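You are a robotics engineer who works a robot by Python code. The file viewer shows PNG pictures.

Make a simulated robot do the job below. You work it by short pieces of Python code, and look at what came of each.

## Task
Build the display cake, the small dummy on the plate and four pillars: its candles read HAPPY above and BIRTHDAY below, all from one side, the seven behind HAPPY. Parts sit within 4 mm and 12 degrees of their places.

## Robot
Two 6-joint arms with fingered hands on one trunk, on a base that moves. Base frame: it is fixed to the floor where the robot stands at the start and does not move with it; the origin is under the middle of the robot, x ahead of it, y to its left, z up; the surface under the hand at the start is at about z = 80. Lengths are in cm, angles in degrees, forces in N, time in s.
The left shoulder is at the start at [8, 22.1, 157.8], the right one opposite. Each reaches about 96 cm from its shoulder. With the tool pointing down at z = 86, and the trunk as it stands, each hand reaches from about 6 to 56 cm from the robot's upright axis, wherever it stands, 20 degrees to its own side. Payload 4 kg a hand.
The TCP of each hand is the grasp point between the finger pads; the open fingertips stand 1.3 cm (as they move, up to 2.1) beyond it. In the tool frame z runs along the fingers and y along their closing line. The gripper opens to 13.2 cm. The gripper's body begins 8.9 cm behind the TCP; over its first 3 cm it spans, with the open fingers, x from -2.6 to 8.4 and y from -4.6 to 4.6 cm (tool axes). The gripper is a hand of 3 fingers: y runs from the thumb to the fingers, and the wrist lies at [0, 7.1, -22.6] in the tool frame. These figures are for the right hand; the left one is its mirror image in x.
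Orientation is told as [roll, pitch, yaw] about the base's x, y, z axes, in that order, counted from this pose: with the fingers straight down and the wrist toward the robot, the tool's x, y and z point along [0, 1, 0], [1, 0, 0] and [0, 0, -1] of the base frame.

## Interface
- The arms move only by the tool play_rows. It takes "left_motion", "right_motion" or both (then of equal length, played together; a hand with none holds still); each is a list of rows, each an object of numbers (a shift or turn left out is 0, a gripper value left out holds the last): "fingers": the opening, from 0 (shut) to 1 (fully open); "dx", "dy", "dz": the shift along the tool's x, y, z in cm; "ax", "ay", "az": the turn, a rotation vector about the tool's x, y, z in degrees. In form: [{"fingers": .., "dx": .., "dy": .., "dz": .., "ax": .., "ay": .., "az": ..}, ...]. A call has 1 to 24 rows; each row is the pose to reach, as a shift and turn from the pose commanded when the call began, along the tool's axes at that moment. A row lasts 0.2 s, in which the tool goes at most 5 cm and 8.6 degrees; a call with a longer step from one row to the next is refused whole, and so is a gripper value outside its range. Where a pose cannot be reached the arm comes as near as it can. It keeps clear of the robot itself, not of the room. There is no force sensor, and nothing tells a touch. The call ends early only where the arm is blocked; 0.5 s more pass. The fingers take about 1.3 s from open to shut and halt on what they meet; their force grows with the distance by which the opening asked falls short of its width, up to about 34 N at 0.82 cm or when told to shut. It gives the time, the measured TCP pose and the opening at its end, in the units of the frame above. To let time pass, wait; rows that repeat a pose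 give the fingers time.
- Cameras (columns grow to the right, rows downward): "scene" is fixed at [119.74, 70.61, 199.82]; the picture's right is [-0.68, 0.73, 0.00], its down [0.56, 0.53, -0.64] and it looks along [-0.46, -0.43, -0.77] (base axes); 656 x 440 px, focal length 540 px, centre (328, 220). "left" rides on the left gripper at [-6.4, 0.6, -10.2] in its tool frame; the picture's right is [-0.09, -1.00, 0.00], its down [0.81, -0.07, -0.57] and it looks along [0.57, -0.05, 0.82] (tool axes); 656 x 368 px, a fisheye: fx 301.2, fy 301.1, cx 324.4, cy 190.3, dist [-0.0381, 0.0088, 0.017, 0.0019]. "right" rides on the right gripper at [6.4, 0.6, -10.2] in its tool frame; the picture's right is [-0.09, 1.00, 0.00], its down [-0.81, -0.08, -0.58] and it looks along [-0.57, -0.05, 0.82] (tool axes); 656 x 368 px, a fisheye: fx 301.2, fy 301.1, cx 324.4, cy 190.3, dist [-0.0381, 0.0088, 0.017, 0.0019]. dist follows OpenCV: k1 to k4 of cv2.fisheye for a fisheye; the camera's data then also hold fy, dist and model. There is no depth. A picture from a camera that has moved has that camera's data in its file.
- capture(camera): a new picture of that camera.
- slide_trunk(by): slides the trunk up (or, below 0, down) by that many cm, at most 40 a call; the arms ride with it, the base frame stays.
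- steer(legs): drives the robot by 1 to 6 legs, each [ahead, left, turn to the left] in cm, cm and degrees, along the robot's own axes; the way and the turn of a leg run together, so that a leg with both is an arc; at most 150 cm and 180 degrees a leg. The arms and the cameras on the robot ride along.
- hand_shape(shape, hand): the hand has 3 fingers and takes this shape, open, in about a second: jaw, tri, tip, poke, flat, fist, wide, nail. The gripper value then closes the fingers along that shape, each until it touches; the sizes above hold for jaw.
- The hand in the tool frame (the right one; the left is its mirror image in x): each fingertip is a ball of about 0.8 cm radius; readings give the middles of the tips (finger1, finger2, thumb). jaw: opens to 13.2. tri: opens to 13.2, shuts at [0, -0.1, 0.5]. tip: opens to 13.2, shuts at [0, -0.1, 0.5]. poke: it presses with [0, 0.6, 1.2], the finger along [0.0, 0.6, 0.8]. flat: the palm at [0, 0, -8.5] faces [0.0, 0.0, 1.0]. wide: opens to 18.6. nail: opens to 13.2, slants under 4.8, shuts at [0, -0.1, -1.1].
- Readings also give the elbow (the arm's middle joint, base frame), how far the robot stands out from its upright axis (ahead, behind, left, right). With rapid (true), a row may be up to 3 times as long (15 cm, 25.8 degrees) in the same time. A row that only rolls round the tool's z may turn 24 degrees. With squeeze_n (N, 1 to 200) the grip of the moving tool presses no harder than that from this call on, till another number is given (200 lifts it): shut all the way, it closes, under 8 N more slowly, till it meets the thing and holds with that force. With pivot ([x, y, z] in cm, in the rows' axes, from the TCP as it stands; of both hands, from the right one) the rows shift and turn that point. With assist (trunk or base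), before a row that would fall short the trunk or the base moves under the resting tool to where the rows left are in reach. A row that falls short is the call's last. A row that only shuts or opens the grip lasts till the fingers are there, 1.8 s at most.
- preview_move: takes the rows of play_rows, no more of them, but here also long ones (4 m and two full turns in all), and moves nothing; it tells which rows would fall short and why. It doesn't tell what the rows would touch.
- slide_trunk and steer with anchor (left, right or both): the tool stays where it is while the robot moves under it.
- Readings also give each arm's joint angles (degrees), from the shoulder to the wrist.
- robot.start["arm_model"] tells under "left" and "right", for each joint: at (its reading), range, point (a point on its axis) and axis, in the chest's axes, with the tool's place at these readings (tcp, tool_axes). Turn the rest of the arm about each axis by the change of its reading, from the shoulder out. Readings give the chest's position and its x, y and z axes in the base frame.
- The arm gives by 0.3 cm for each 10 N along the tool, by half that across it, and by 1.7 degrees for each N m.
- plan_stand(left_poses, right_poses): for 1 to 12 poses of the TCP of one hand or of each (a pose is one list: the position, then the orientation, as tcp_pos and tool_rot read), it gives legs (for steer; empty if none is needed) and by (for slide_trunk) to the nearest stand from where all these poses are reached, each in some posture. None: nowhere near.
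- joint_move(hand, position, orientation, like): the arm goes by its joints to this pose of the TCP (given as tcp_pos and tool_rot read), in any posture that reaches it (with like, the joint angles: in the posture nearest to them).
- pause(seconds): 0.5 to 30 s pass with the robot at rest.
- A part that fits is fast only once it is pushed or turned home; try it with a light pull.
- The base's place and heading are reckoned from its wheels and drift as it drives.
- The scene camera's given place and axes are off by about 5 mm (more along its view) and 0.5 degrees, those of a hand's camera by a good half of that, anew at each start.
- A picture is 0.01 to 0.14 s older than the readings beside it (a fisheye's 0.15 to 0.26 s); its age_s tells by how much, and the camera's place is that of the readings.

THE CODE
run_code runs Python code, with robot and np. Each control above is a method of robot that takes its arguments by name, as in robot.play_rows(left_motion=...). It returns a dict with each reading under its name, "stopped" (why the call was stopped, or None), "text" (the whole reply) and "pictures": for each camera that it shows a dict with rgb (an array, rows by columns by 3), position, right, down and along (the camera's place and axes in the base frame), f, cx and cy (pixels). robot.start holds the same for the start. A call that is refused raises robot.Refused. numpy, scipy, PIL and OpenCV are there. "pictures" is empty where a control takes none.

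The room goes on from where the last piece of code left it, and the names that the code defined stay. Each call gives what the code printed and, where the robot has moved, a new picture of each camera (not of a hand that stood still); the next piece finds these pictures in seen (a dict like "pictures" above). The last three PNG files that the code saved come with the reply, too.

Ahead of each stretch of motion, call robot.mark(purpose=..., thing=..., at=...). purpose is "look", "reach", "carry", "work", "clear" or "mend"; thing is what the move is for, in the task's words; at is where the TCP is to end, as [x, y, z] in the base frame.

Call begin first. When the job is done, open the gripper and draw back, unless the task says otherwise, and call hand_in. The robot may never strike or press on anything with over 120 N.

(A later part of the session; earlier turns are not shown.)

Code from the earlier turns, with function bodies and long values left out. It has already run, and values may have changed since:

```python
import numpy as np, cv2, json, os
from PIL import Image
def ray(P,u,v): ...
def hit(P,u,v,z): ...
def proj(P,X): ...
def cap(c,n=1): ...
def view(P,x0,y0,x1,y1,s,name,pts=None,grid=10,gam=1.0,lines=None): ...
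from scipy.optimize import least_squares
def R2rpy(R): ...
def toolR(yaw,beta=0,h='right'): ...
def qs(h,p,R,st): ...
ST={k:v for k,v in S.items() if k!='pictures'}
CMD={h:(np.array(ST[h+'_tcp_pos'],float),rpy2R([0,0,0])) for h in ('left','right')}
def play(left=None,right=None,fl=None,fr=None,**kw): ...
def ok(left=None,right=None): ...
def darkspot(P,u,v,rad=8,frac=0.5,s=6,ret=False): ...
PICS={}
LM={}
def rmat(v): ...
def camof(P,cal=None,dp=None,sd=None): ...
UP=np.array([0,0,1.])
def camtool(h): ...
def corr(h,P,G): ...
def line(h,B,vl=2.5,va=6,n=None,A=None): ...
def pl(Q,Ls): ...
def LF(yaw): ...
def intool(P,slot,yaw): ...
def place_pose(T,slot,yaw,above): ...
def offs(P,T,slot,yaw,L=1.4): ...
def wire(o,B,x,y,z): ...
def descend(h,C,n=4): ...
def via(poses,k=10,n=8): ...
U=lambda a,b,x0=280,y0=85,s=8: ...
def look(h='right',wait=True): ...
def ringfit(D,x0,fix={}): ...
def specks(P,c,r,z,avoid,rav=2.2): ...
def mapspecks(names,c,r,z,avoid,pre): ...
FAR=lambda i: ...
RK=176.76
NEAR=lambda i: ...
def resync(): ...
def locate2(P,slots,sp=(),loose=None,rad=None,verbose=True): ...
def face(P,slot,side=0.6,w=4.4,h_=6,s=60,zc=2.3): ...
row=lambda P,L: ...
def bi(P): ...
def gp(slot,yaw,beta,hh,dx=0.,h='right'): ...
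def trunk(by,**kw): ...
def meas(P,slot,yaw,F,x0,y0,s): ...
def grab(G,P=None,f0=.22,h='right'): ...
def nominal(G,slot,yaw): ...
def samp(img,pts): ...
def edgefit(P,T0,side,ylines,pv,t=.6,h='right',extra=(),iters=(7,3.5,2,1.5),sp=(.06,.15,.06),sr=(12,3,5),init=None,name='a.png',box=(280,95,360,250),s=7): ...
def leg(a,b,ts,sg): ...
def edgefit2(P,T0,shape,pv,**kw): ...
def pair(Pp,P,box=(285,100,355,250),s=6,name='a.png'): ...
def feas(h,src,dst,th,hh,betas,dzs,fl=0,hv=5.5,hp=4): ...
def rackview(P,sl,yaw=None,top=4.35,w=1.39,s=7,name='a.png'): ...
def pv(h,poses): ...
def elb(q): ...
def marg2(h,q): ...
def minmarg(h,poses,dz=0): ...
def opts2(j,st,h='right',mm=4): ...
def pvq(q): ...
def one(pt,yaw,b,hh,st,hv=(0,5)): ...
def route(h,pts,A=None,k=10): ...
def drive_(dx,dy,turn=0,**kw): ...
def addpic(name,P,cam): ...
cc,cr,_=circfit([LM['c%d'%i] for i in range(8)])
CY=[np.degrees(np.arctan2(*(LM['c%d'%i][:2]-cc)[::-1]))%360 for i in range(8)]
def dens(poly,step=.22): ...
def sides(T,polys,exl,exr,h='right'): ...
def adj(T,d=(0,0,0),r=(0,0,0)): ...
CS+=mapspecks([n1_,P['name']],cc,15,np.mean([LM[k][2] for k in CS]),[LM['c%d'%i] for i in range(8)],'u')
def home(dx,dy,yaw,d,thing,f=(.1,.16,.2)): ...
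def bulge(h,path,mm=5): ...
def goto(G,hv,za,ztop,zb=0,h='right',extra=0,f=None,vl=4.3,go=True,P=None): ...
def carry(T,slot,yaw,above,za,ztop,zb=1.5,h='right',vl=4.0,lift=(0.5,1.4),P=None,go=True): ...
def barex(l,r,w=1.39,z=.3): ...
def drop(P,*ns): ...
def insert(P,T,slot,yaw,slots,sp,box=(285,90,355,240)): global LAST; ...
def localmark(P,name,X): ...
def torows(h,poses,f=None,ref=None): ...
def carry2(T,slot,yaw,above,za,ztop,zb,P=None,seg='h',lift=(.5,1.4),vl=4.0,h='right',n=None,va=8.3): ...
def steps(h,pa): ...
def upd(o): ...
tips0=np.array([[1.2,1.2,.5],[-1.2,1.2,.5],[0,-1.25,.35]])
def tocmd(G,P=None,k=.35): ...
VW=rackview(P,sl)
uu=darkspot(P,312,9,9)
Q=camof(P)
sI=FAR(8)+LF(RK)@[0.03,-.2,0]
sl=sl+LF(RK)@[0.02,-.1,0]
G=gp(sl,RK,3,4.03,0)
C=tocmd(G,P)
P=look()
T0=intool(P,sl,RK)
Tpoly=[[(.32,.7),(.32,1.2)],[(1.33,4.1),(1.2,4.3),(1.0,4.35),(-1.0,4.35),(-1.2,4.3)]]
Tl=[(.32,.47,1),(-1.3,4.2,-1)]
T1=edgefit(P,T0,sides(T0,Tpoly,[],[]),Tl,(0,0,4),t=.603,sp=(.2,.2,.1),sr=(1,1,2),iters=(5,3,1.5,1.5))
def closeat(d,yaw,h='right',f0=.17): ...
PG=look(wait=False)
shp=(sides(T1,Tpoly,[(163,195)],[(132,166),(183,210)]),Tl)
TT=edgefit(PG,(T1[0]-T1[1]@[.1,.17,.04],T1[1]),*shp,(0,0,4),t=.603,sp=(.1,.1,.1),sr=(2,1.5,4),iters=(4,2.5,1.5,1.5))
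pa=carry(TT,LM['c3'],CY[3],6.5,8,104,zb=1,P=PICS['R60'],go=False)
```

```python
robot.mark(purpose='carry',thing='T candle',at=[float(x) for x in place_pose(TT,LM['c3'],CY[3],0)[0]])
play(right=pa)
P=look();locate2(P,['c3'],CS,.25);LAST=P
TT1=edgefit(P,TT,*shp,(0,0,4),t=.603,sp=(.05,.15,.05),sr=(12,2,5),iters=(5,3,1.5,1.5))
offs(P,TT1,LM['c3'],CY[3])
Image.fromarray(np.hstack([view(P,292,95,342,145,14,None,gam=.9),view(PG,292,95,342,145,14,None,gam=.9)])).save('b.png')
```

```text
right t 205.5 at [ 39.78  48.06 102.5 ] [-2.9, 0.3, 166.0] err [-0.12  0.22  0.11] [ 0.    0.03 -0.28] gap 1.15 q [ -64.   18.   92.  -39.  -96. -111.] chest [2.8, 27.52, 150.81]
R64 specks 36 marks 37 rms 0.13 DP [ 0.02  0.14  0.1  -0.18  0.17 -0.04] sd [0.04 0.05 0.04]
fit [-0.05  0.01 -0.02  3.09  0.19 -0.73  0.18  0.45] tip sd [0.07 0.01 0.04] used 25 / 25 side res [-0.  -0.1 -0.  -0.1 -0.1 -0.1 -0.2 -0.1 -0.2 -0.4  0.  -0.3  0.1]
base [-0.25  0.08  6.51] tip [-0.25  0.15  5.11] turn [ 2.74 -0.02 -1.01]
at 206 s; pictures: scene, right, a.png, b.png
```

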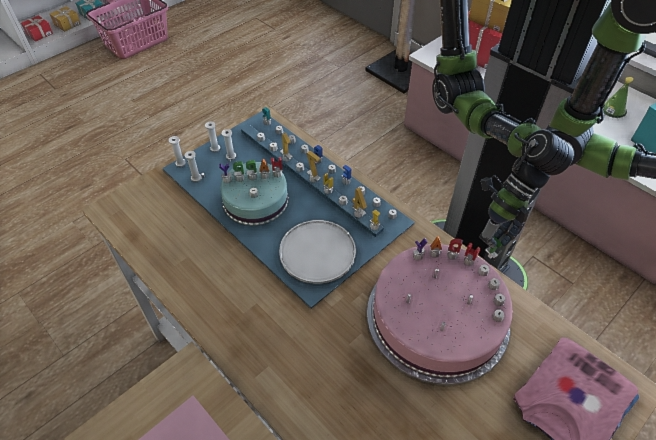

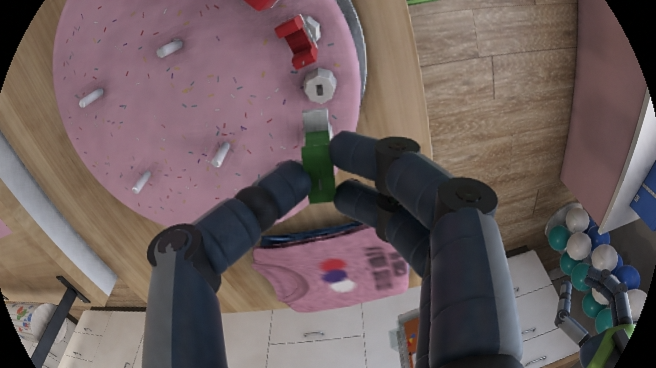

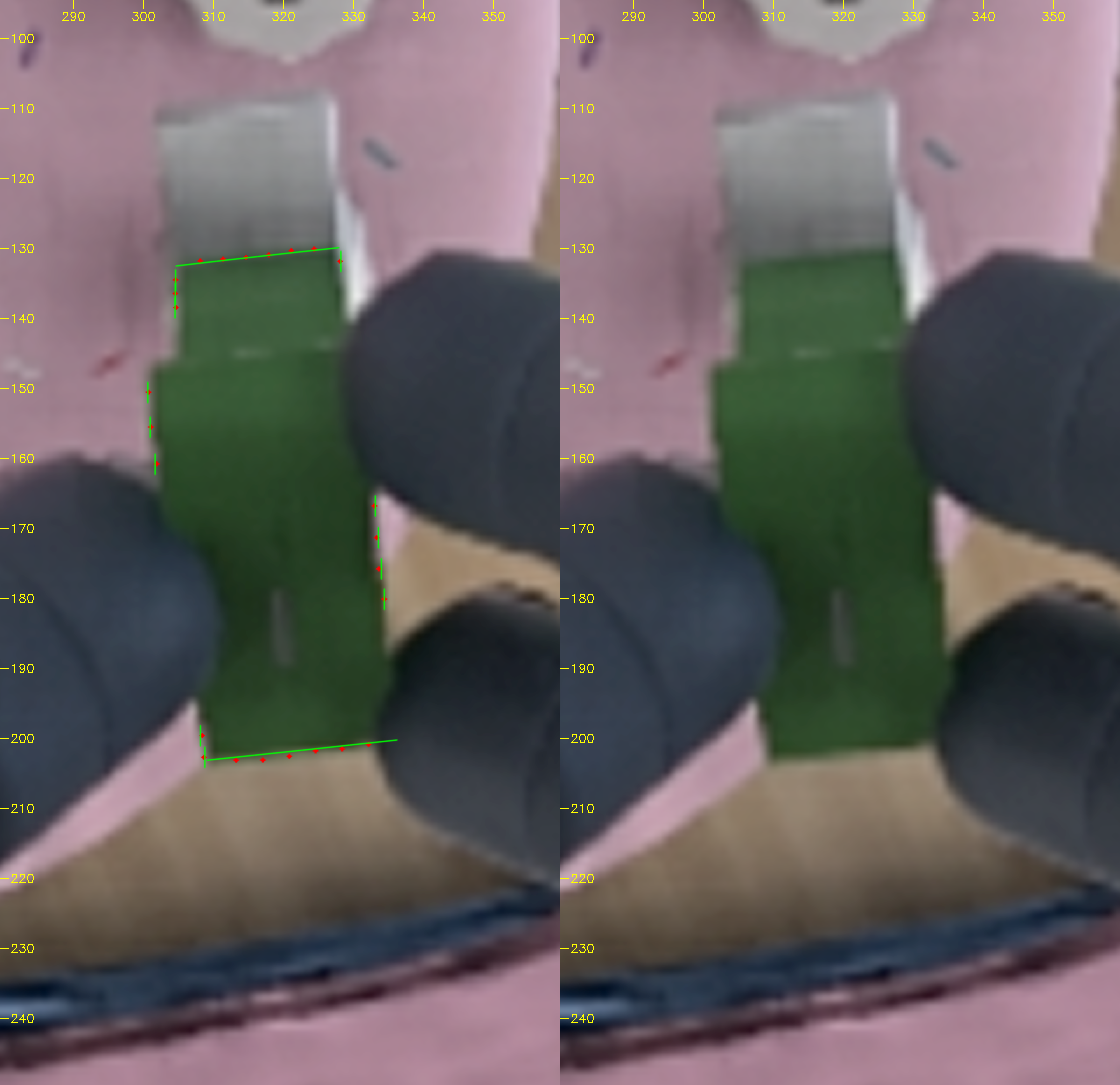

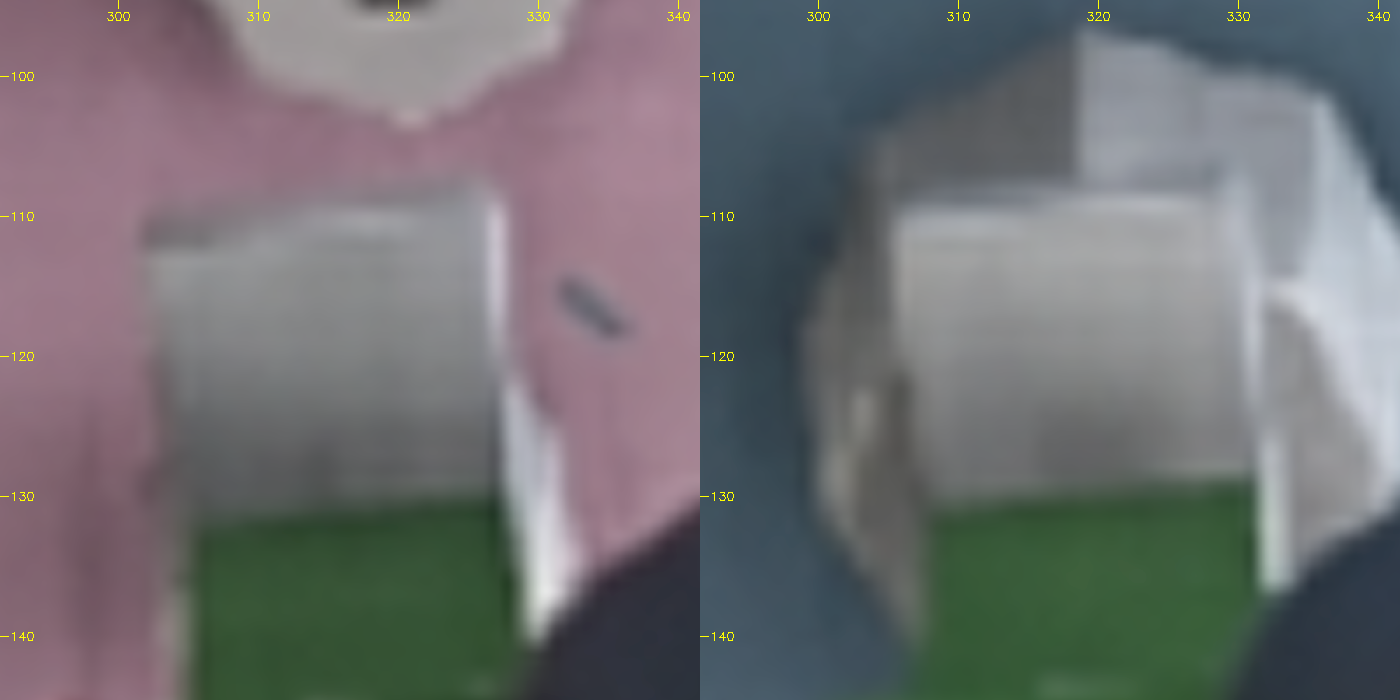

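```python
TT1=edgefit(P,TT,*shp,(0,0,4),t=.603,sp=(.05,.15,.05),sr=(12,2,5),extra=barex((301.7,111.3),(327.5,108.4)),iters=(5,3,1.5,1.5),name=None)
Q=camtool('right');print([proj(Q,TT1[0]+TT1[1]@np.array(m)) for m in [(1.39,.645,.3),(1.39,-.645,.3)]])
offs(P,TT1,LM['c3'],CY[3])
Cs=[corr('right',P,place_pose(TT1,LM['c3'],CY[3],ab)) for ab in (2.1,0)]
if ok(right=Cs): P,o=insert(P,TT1,'c3',CY[3],[],CS)
```

```text
fit [-0.05  0.01 -0.01  2.89 -0.26 -0.9  -0.23  0.46] tip sd [0.06 0.01 0.04] used 25 / 25 side res [ 0.1 -0.3  0.   0.  -0.  -0.  -0.3 -0.1 -0.2 -0.4  0.  -0.4  0. ]
[array([301.34, 111.98]), array([326.9 , 109.17])]
base [-0.22  0.06  6.52] tip [-0.21  0.13  5.12] turn [ 2.53 -0.47 -1.18]
right 2 rows (26.0, 0) every row is in reach
move [ 0.08 -0.28 -4.41] [1.02 2.36 1.18]
right t 207.8 at [40.13 47.73 98.11] [-3.3, -1.9, 167.0] err [0.15 0.18 0.13] [-0.12 -0.28 -0.47] gap 0.0 q [ -62.   17.   88.  -36.  -90. -109.] chest [2.82, 27.55, 150.81]
R65 specks 40 marks 40 rms 0.15 DP [ 0.03  0.15 -0.06 -0.11  0.06  0.05] sd [0.02 0.03 0.03]
base [0.13 0.26 2.11] tip [0.13 0.27 0.71] turn [ 0.42  0.06 -0.09]
right t 209.8 at [39.79 47.88 96.99] [-3.3, -1.9, 167.0] err [-0.04  0.22  0.2 ] [-0.12 -0.28 -0.47] gap 0.0 q [ -63.   16.   86.  -36.  -88. -108.] chest [2.82, 27.55, 150.81]
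R66 specks 44 marks 44 rms 0.16 DP [-0.02  0.09 -0.07 -0.08  0.1   0.05] sd [0.02 0.03 0.03]
base [ 0.06 -0.09  0.89] tip [ 0.06 -0.08 -0.51] turn [ 0.43  0.06 -0.08]
at 210 s; pictures: scene, right, a.png
```

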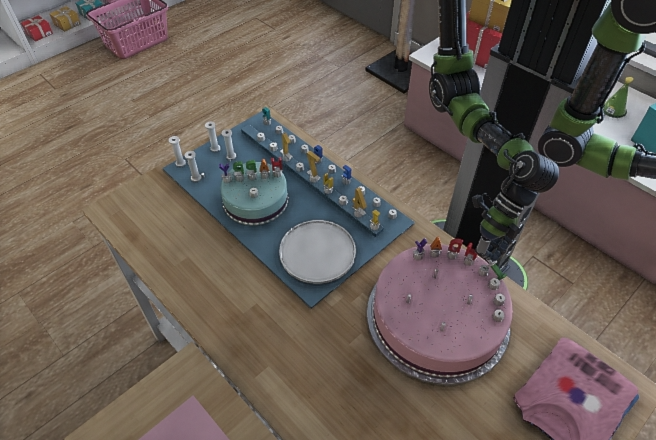

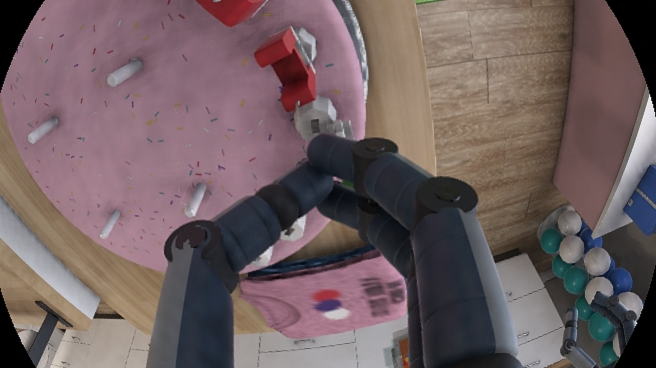

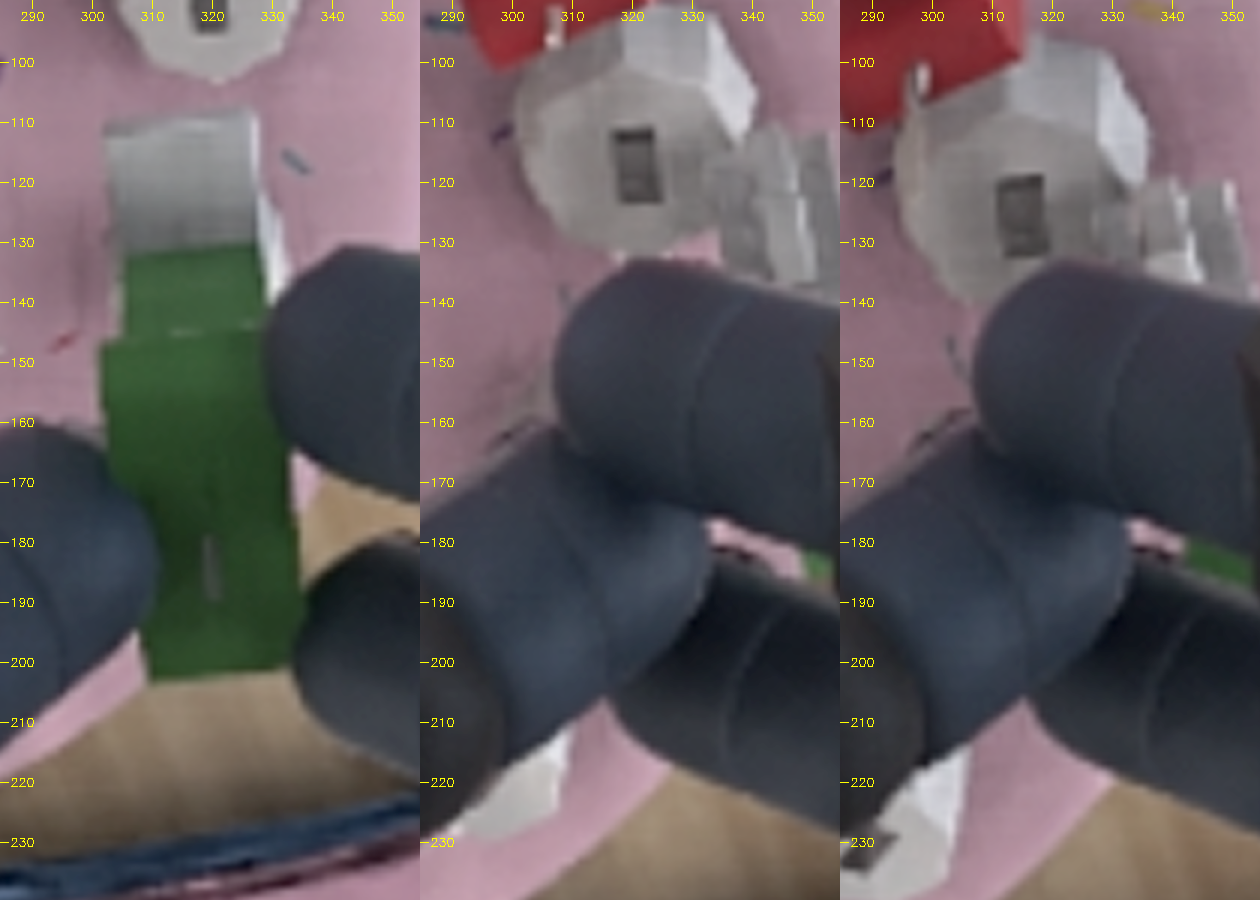

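```python
S=addpic('S20',cap('scene',4),'scene')
view(S,465,235,535,305,14,'a.png',gam=.8)
view(P,300,100,420,230,8,'b.png',gam=.6)
view(PICS['R65'],300,100,420,230,8,'c.png',gam=.6)
```

```text
at 210 s; pictures: a.png, b.png, c.png
```

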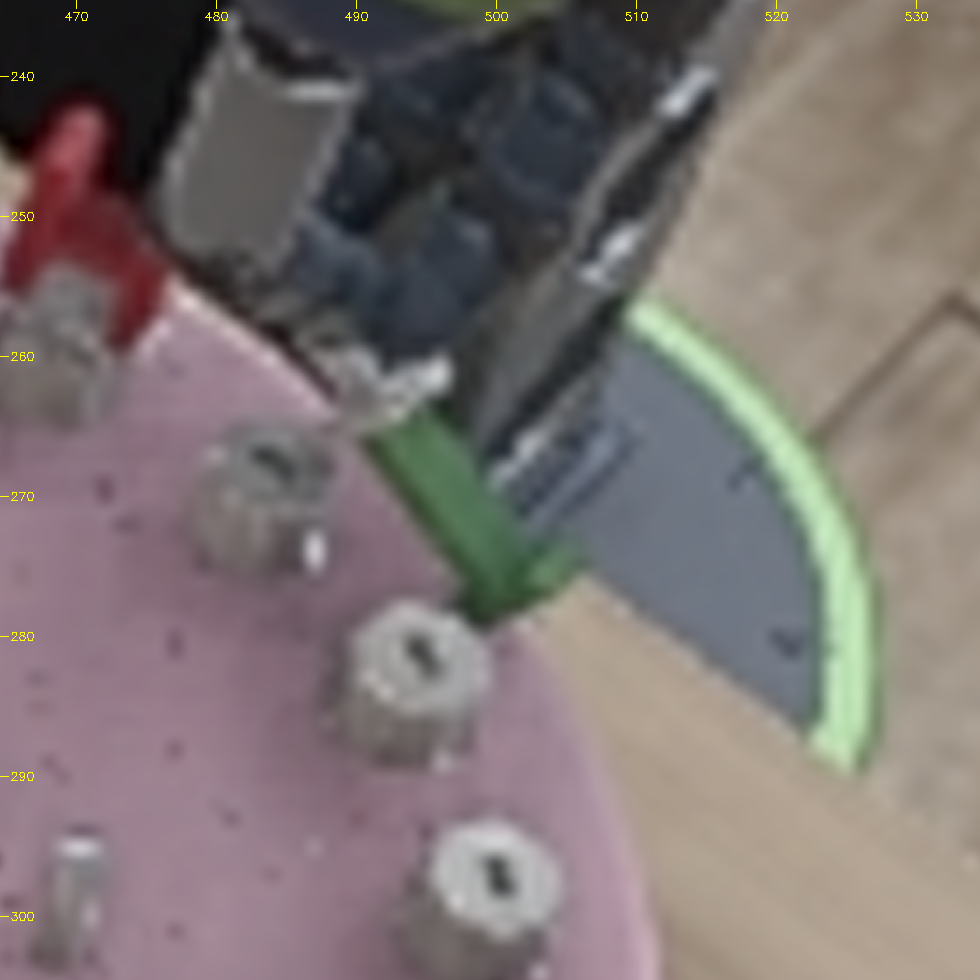

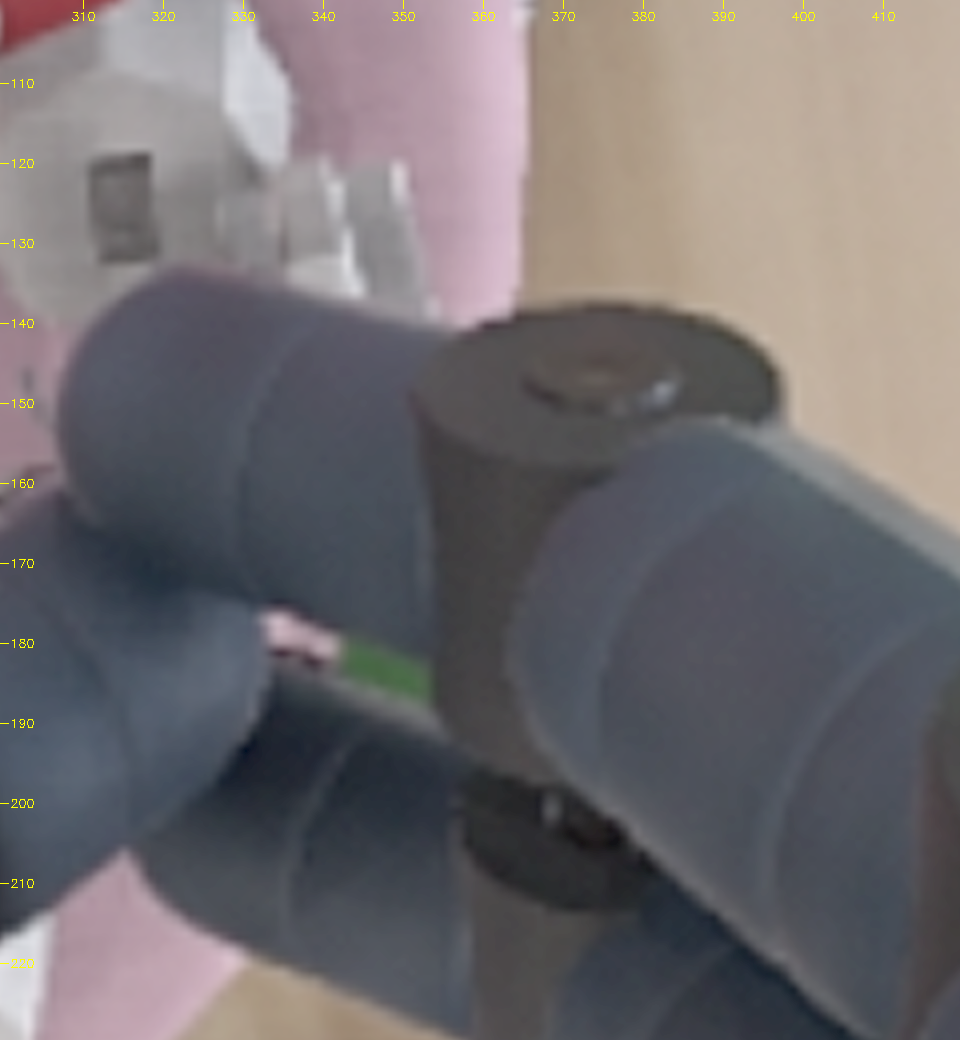

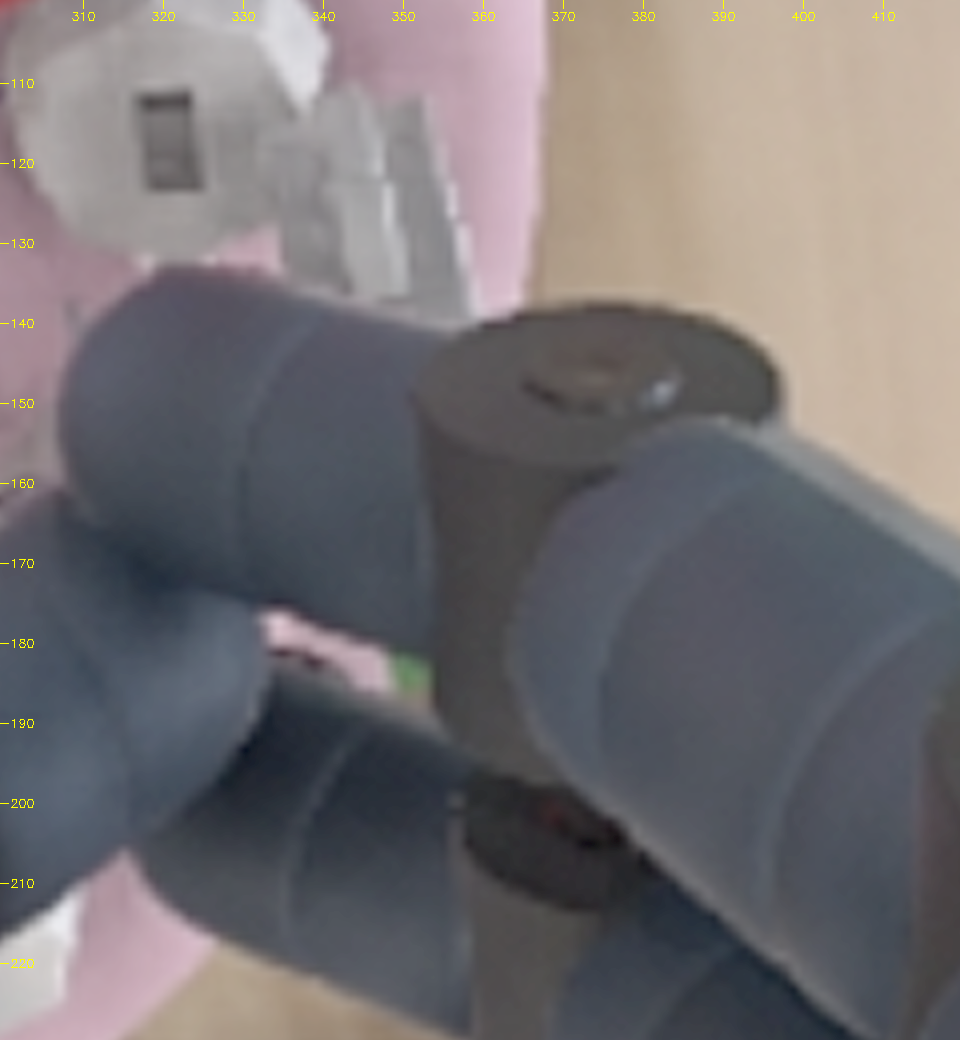

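```python
Qs=camof(S)
print(hit(Qs,499,279,89.65),hit(Qs,505.5,274.5,92.3),hit(Qs,495.5,261,92.4),hit(camof(P),343,120,91.1),LM['c3'],LM['c2'])
Gh=(np.array([38.3,50.6,98.0]),toolR(160,3))
pa=line('right',Gh,vl=1.5,va=4)
robot.mark(purpose='mend',thing='dropped T candle',at=[38.3,50.6,91.5])
if ok(right=pa):
    play(right=pa,fr=.3)
    P=look();locate2(P,['c3'],CS,.2);LAST=P
    view(P,270,60,380,190,9,'a.png',gam=.7)
    S=addpic('S21',cap('scene',4),'scene');view(S,465,235,535,305,14,'b.png',gam=.8)
```

```text
[39.25 51.98 89.65] [39.04 52.87 92.3 ] [37.37 49.05 92.4 ] [38.5  48.17 91.1 ] [40.08 47.91 91.32] [41.74 51.91 91.31]
right 4 rows (21.0, 3) every row is in reach
right t 211.6 at [38.11 50.77 98.14] [-3.1, -0.1, 159.8] err [-0.19  0.17  0.14] [ 0.13  0.06 -0.2 ] gap 3.94 q [-67.  21.  82. -40. -95. -99.] chest [2.81, 27.56, 150.81]
R67 specks 43 marks 44 rms 0.14 DP [ 0.1   0.14  0.   -0.11  0.05  0.03] sd [0.02 0.03 0.03]
at 212 s; pictures: scene, right, a.png, b.png
```

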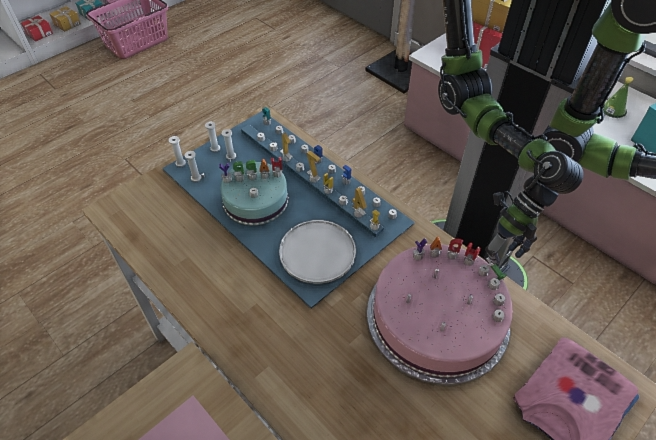

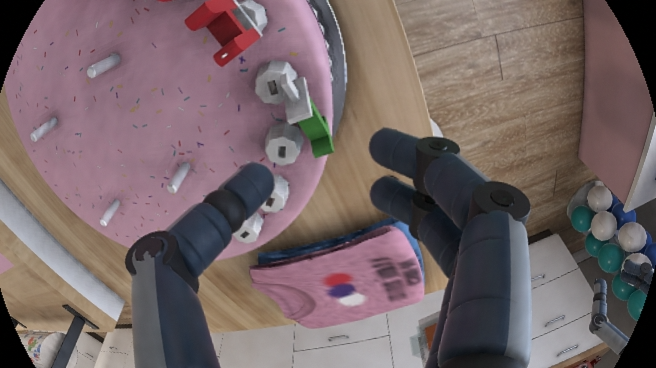

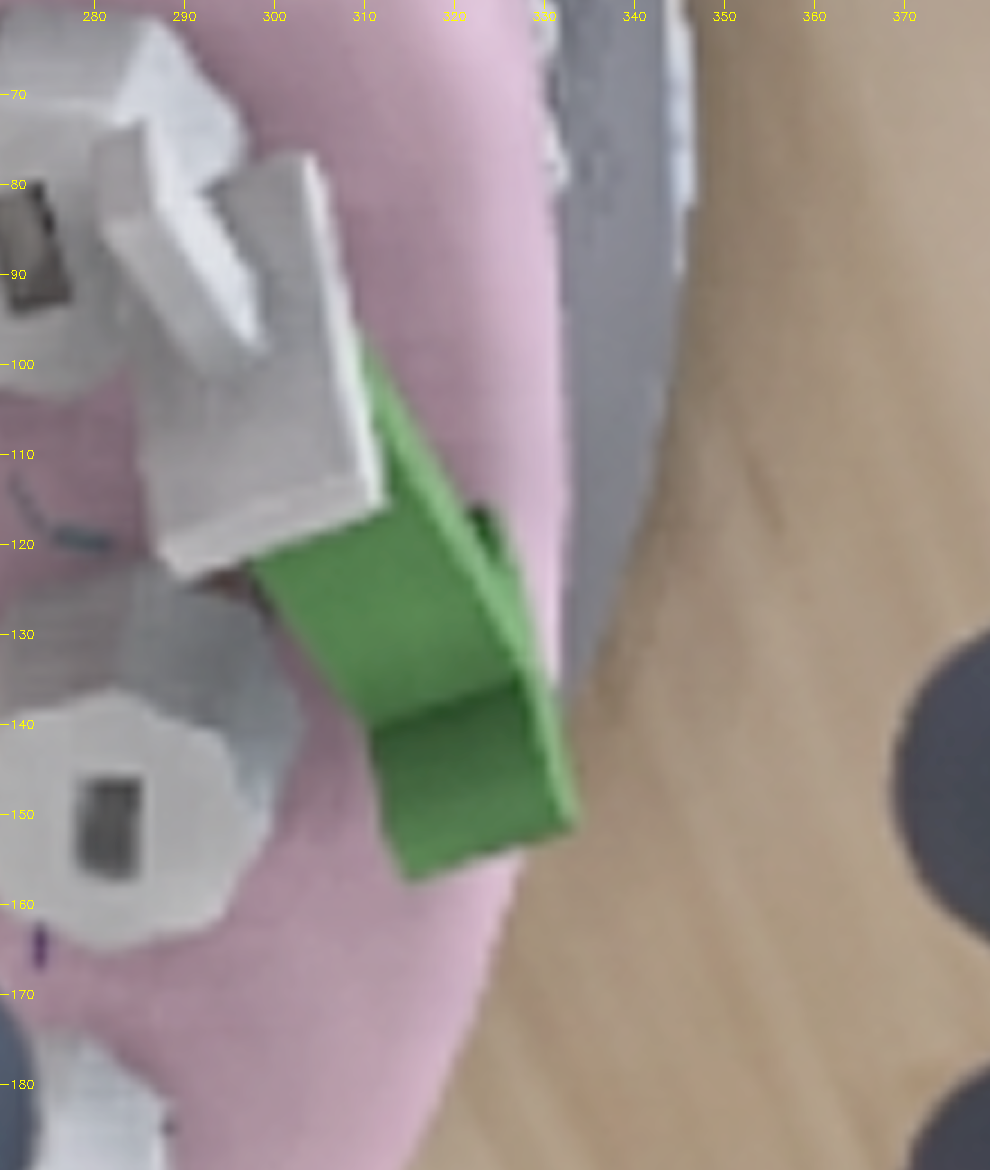

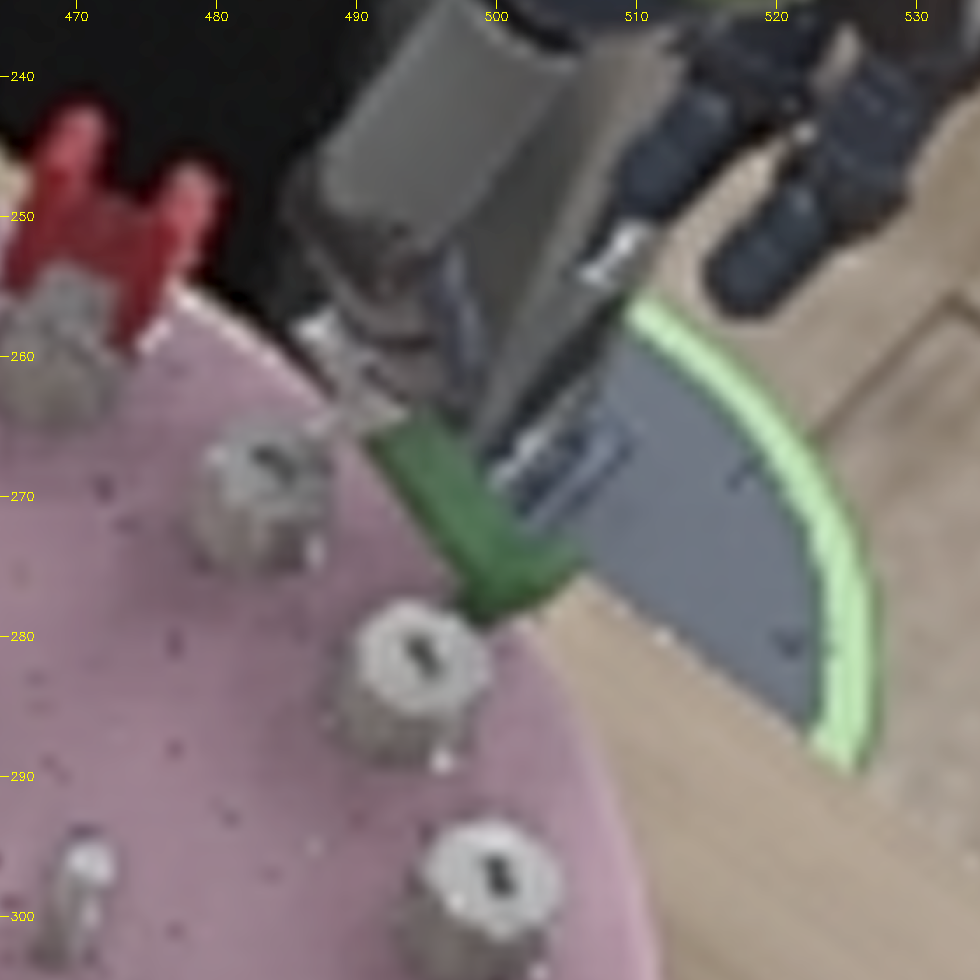

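```python
Q=camof(P);Qs=camof(S)
Z=lambda p:U(*p,270,60,9);ZS=lambda p:U(*p,465,235,14)
OB=[(Q,(-1.39,-.645,.15),Z((305,153)),.7),(Q,(1.39,-.645,.15),Z((365,478)),.5),(Q,(1.39,.645,.15),Z((160,547)),.5),(Q,(1.39,-.645,.45),Z((388,508)),.5),(Q,(1.39,.645,.45),Z((183,582)),.5),
(Q,(.32,.6,3.72),Z((368,728)),.5),(Q,(.32,-.6,3.72),Z((520,682)),.5),(Q,(1.28,.6,4.22),Z((410,885)),.7),(Q,(1.28,-.6,4.22),Z((577,828)),.7),(Q,(-1.26,-.6,3.8),Z((492,507)),1.),
(Qs,(-1.2,.6,4.25),ZS((485,625)),1.2),(Qs,(1.33,0,4.1),ZS((570,560)),1.2),(Qs,(1.39,0,.3),ZS((435,372)),1.2)]
z0=np.array([.2,1,0])/np.hypot(.2,1);B0=np.c_[UP,np.cross(z0,UP),z0]
def TW(x): return np.array([38.6,49,91.1])+x[:3],rmat(np.radians(x[3:6]))@B0
def res(x):
    o,B=TW(x);return np.ravel([(proj(q,o+B@np.array(m))-u)/s for q,m,u,s in OB])
s_=least_squares(res,np.zeros(6));oT,BT=TW(s_.x);print(s_.x,res(s_.x).round(1),np.sqrt(np.diag(np.linalg.inv(s_.jac.T@s_.jac))));print(oT);print(BT)
for m in [(-1.39,.645,.15),(-1.39,-.645,.15),(-1.35,.6,4.03),(-1.35,-.6,4.03),(-.35,.17,-1.5),(0,0,2.1)]: 
    X=oT+BT@np.array(m);print(m,X,'r',np.linalg.norm(X[:2]-cc[:2]).round(2))
def tri_in(P_,p,o,B,y):
    Q_=camof(P_);d=ray(Q_,*p);c=Q_['position'];d2=B.T@d;c2=B.T@(c-o);return c2+d2*(y-c2[1])/d2[1]
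L=wire(oT,BT,(-1.39,1.39),(-.645,.645),(.15,.45))+wire(oT,BT,(-.32,.32),(-.6,.6),(.45,3.72))+wire(oT,BT,(-1.35,1.35),(-.6,.6),(3.72,4.35))+wire(oT,BT,(-.36,.36),(-.18,.18),(-1.6,.15))
view(P,260,60,370,190,9,'a.png',gam=.7,lines=pl(Q,L))
view(S,465,235,535,305,14,'b.png',gam=.8,lines=pl(Qs,L))
view(PICS['R66'],300,100,420,230,8,'c.png',gam=.6,lines=pl(camof(PICS['R66']),L))
```

```text
[  0.25  -0.44   1.63 -25.67   3.5    6.38] [ 0.8  0.5  1.1 -0.8 -0.7  1.2  0.2 -0.4 -1.   0.1 -1.1  1.   1.7 -1.2 -0.2 -0.5 -0.4 -0.1  0.1  0.7 -1.5  0.2 -0.4  0.5 -0.6  1. ] [0.03 0.05 0.12 0.4  0.6  0.38]
[38.85 48.56 92.73]
[[ 0.03  1.    0.08]
 [ 0.44 -0.08  0.9 ]
 [ 0.9   0.   -0.44]]
(-1.39, 0.645, 0.15) [39.46 48.03 91.42] r 13.44
(-1.39, -0.645, 0.15) [38.17 48.14 91.42] r 14.72
(-1.35, 0.6, 4.03) [39.71 51.53 89.76] r 14.39
(-1.35, -0.6, 4.03) [38.51 51.63 89.76] r 15.51
(-0.35, 0.17, -1.5) [38.89 47.05 93.07] r 13.81
(0, 0, 2.1) [39.01 50.44 91.82] r 14.58
at 212 s; pictures: a.png, b.png, c.png
```

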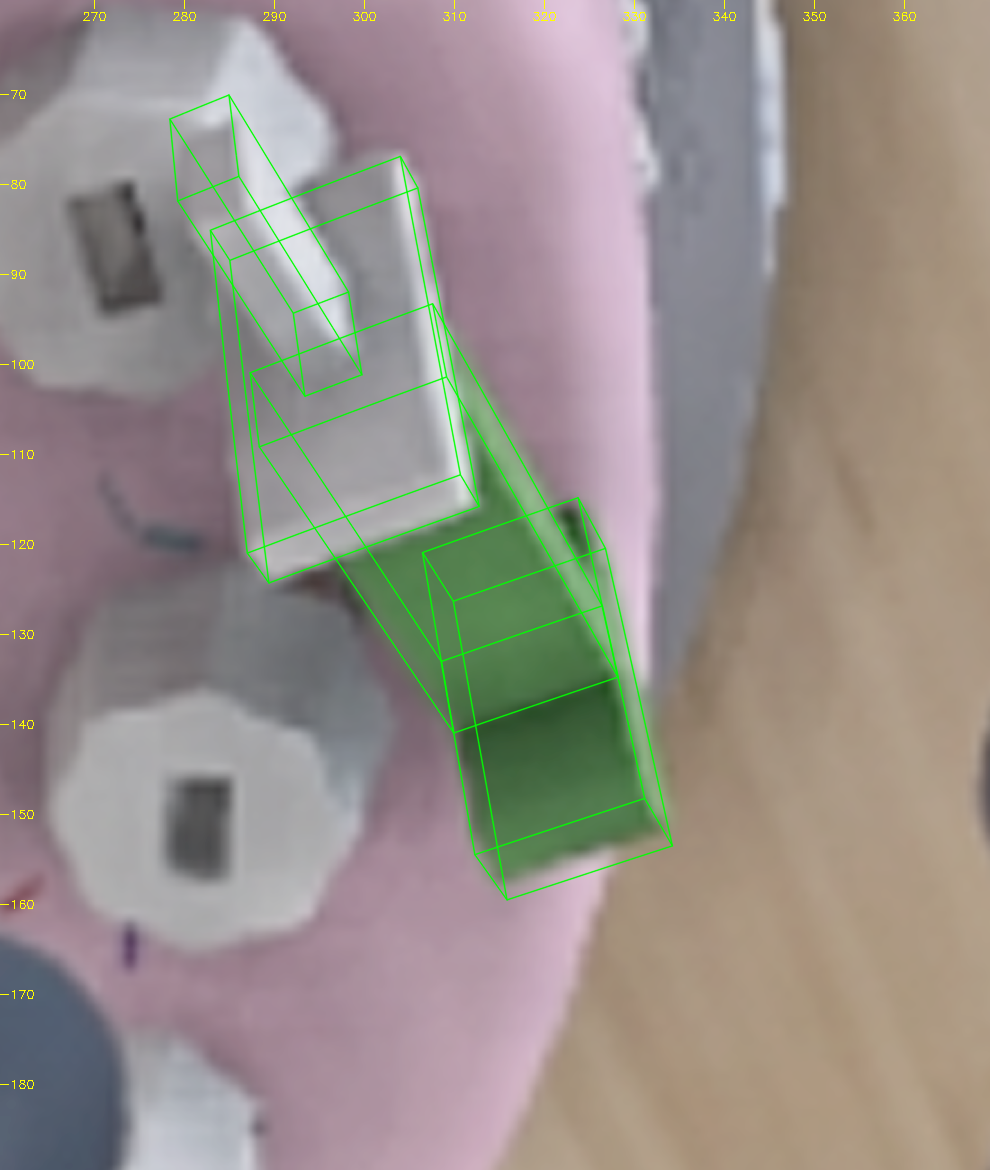

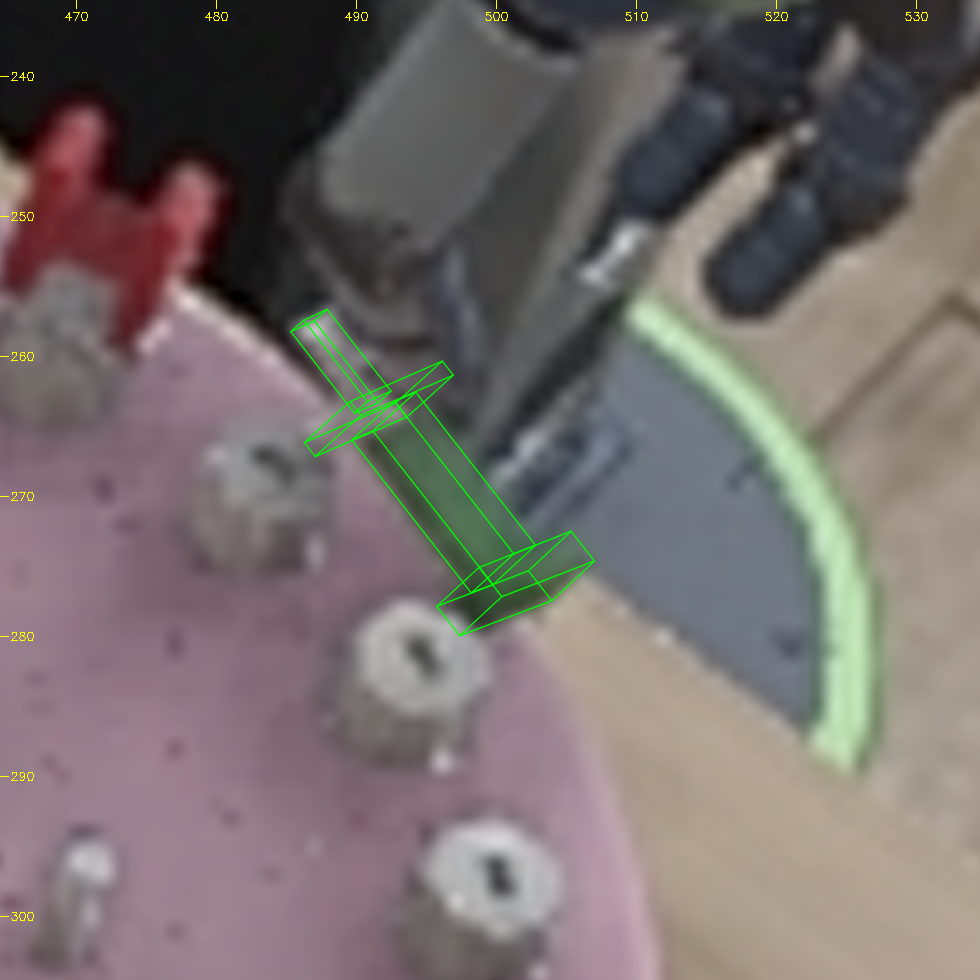

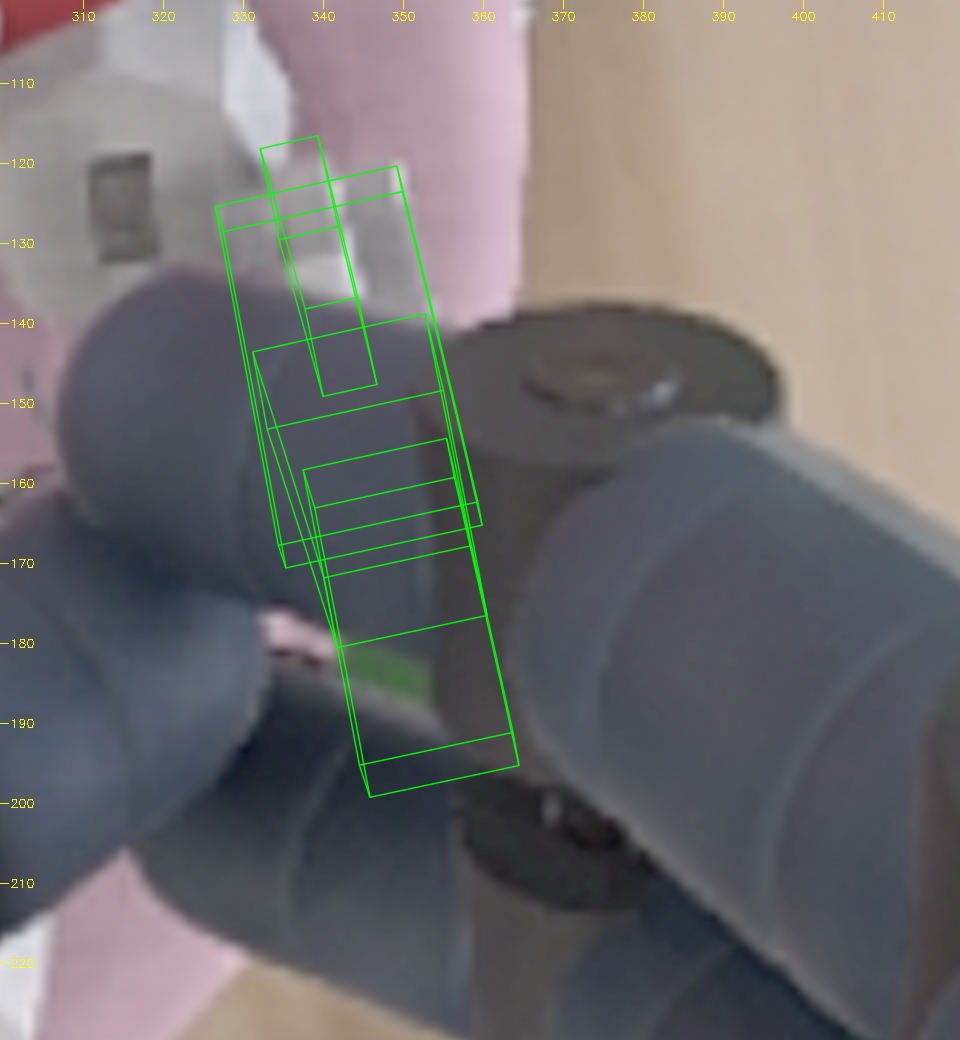

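```python
Qt=camtool('right')
def onx(u,v,x):
    d=ray(Qt,u,v);c=Qt['position'];return c+d*(x-c[0])/d[0]
PGt=PICS['R63'] if 'R63' in PICS else PG
print(PG['name'])
view(PG,130,110,530,368,3,'a.png',gam=.5,grid=20)
view(P,120,110,540,368,3,'b.png',gam=.5,grid=20)
print(P['tips'])
```

```text
R63
[[ 1.2   2.77  0.47]
 [-1.21  2.84  0.47]
 [-0.03 -2.92  0.4 ]]
at 212 s; pictures: a.png, b.png
```

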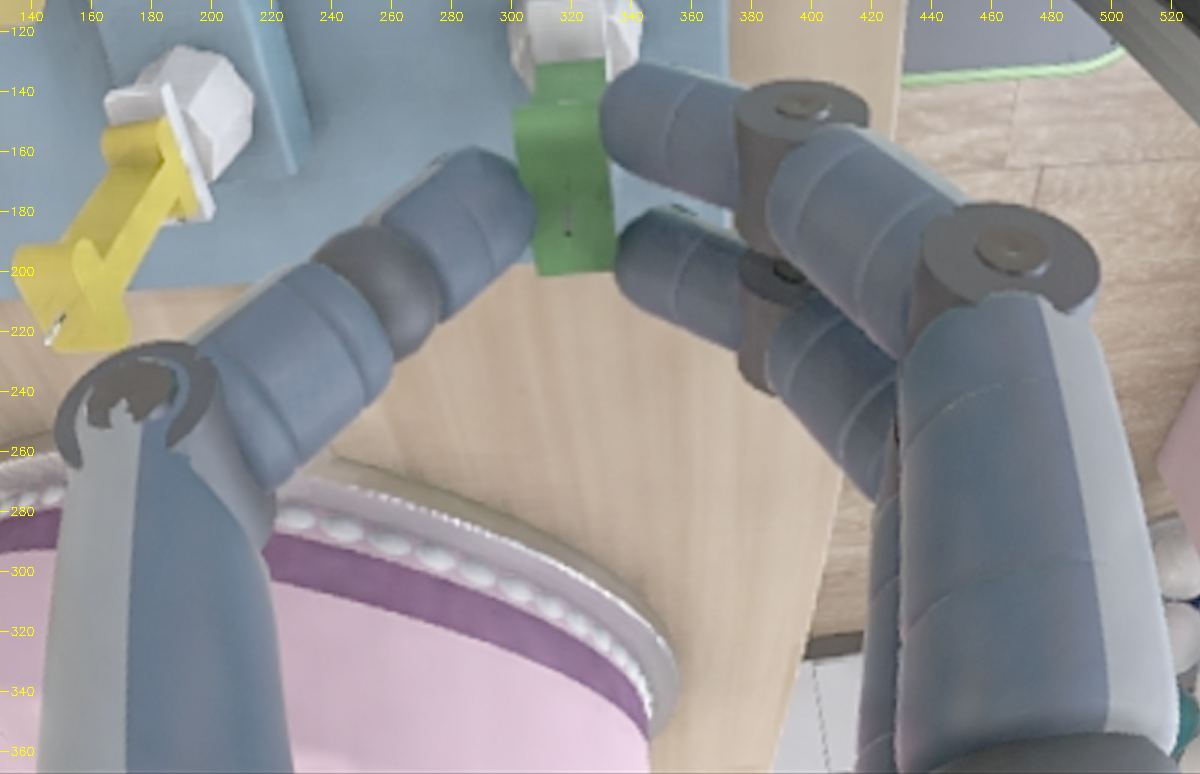

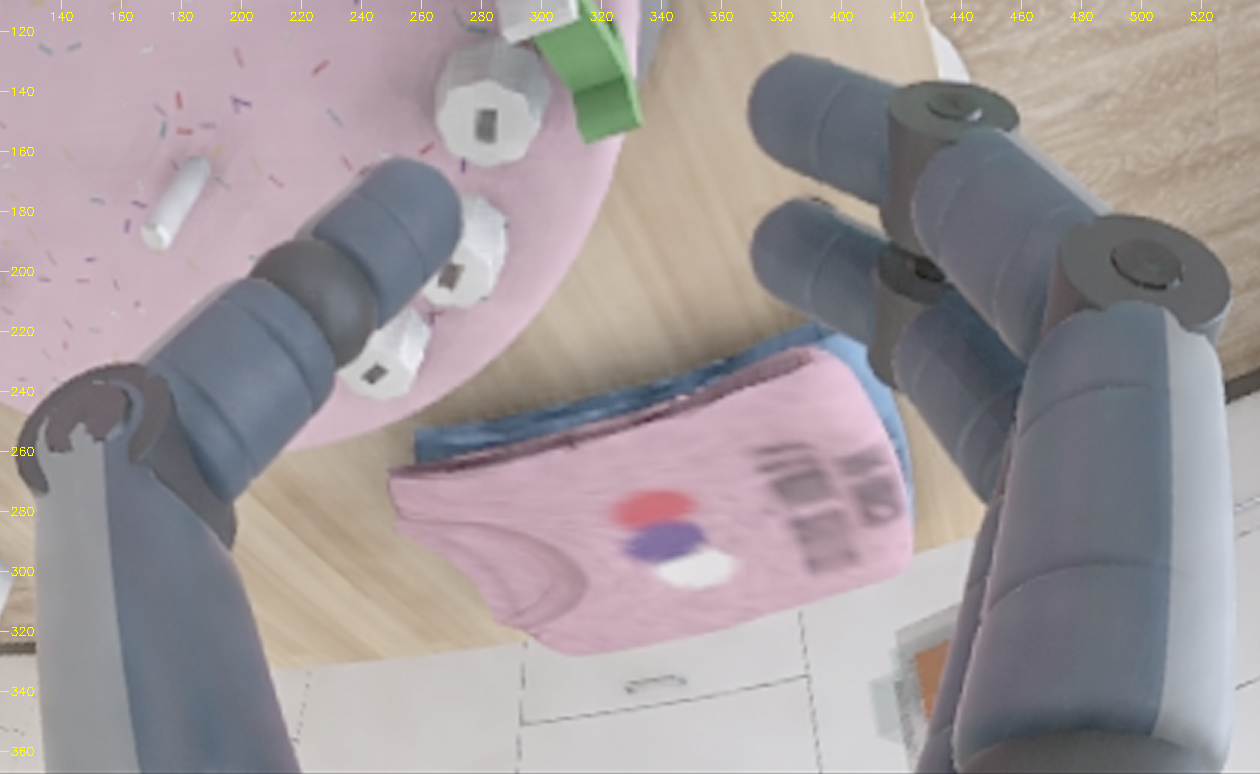

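```python
print('gap1.14 f1 DIP',onx(396.3,144.7,2.25),'PIP',onx(466.3,193,2.35),'thumb DIP',onx(254.7,206.3,0),'PIP',onx(173,241.3,1.15))
print('gap3.94 f1 DIP',onx(438,144.7,2.25),'PIP',onx(502,197,2.35),'thumb DIP',onx(223,211,0),'PIP',onx(148,249,1.15))
def Rtw(B,phi,tw):
    "tool axes for a thing with frame B: thumb on its +y side, leaning by phi toward its +x side, twisted by tw (>0: the camera-side finger pinches)"
    ph=np.radians(phi);z=B@[-np.sin(ph),0,-np.cos(ph)];e=B@[np.cos(ph),0,-np.sin(ph)];n=-B[:,1];t=np.radians(tw)
    return np.c_[e*np.cos(t)+n*np.sin(t),-e*np.sin(t)+n*np.cos(t),z]
def pinch(o,B,pt,phi,tw=0):
    R=Rtw(B,phi,tw);c=np.array([0,-.05,.43]) if tw==0 else np.array([.6*np.sign(tw),-.07,.42])
    return o+B@np.array(pt,float)-R@c,R
print(np.abs(Rtw(LF(RK),5,0)-toolR(RK,5)).max(), R2rpy(Rtw(LF(CY[4]),0,26)))
st=(2.67,27.16,-.8,150.8)
def tq(G,st=st):
    o=qs('right',*G,st);return '-' if not o else '%s m%d'%(o[0].round(0).astype(int).tolist(),marg2('right',o[0]))
for phi in (116,105,98,90):
    G=pinch(oT,BT,(0,0,2.0),phi);print(phi,R2rpy(G[1]).round(0),tq(G),tq((G[0]-4*G[1][:,2],G[1])),'| y36',tq(G,(2.67,36,-.8,150.8)))
for phi in (25,30,40):
    for tw in (-28,28):
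        G=pinch(LM['c3'],LF(CY[3]),(0,0,3.9),phi,tw);print('c3',phi,tw,tq(G),tq((G[0]+6*UP,G[1])))
```

```text
gap1.14 f1 DIP [ 2.25  2.66 -1.64] PIP [ 2.35  3.87 -4.61] thumb DIP [ 0.   -2.52 -1.35] PIP [ 1.15 -4.37 -4.36]
gap3.94 f1 DIP [ 2.25  4.05 -1.8 ] PIP [ 2.35  4.8  -4.91] thumb DIP [ 0.   -3.8  -1.51] PIP [ 1.15 -5.21 -4.7 ]
1.1102230246251565e-16 [  0.     0.   160.62]
116 [ -0.   0. 175.] [-66, 20, 73, -38, -80, -107] m27 [-66, 20, 80, -37, -85, -111] m30 | y36 [-61, 7, 91, -36, -80, -114] m34
105 [ 11.   0. 175.] [-68, 27, 61, -41, -85, -110] m21 [-68, 28, 66, -41, -90, -114] m24 | y36 [-63, 13, 82, -41, -87, -117] m27
98 [ 18.   0. 175.] [-69, 33, 50, -43, -87, -110] m15 [-69, 34, 54, -43, -91, -114] m18 | y36 [-65, 17, 75, -43, -91, -119] m24
90 [ 26.   0. 175.] [-69, 44, 29, -46, -86, -107] m5 [-70, 45, 33, -45, -90, -111] m7 | y36 [-66, 23, 65, -46, -94, -120] m21
c3 25 -28 [-58, -1, 99, -26, -48, -122] m40 [-58, 0, 108, -23, -57, -127] m38
c3 25 28 [-61, 9, 92, -32, -87, -74] m27 [-61, 11, 100, -32, -96, -79] m19
c3 30 -28 [-57, -3, 100, -26, -42, -118] m40 [-57, -3, 109, -22, -51, -124] m38
c3 30 28 [-60, 6, 95, -30, -83, -72] m32 [-60, 8, 103, -30, -91, -77] m23
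c3 40 -28 [-55, -7, 99, -30, -29, -109] m40 [-55, -7, 109, -23, -38, -117] m38
c3 40 28 [-58, 1, 98, -28, -72, -67] m40 [-58, 2, 107, -27, -81, -72] m33
at 212 s; pictures: none, as the robot has not moved
```

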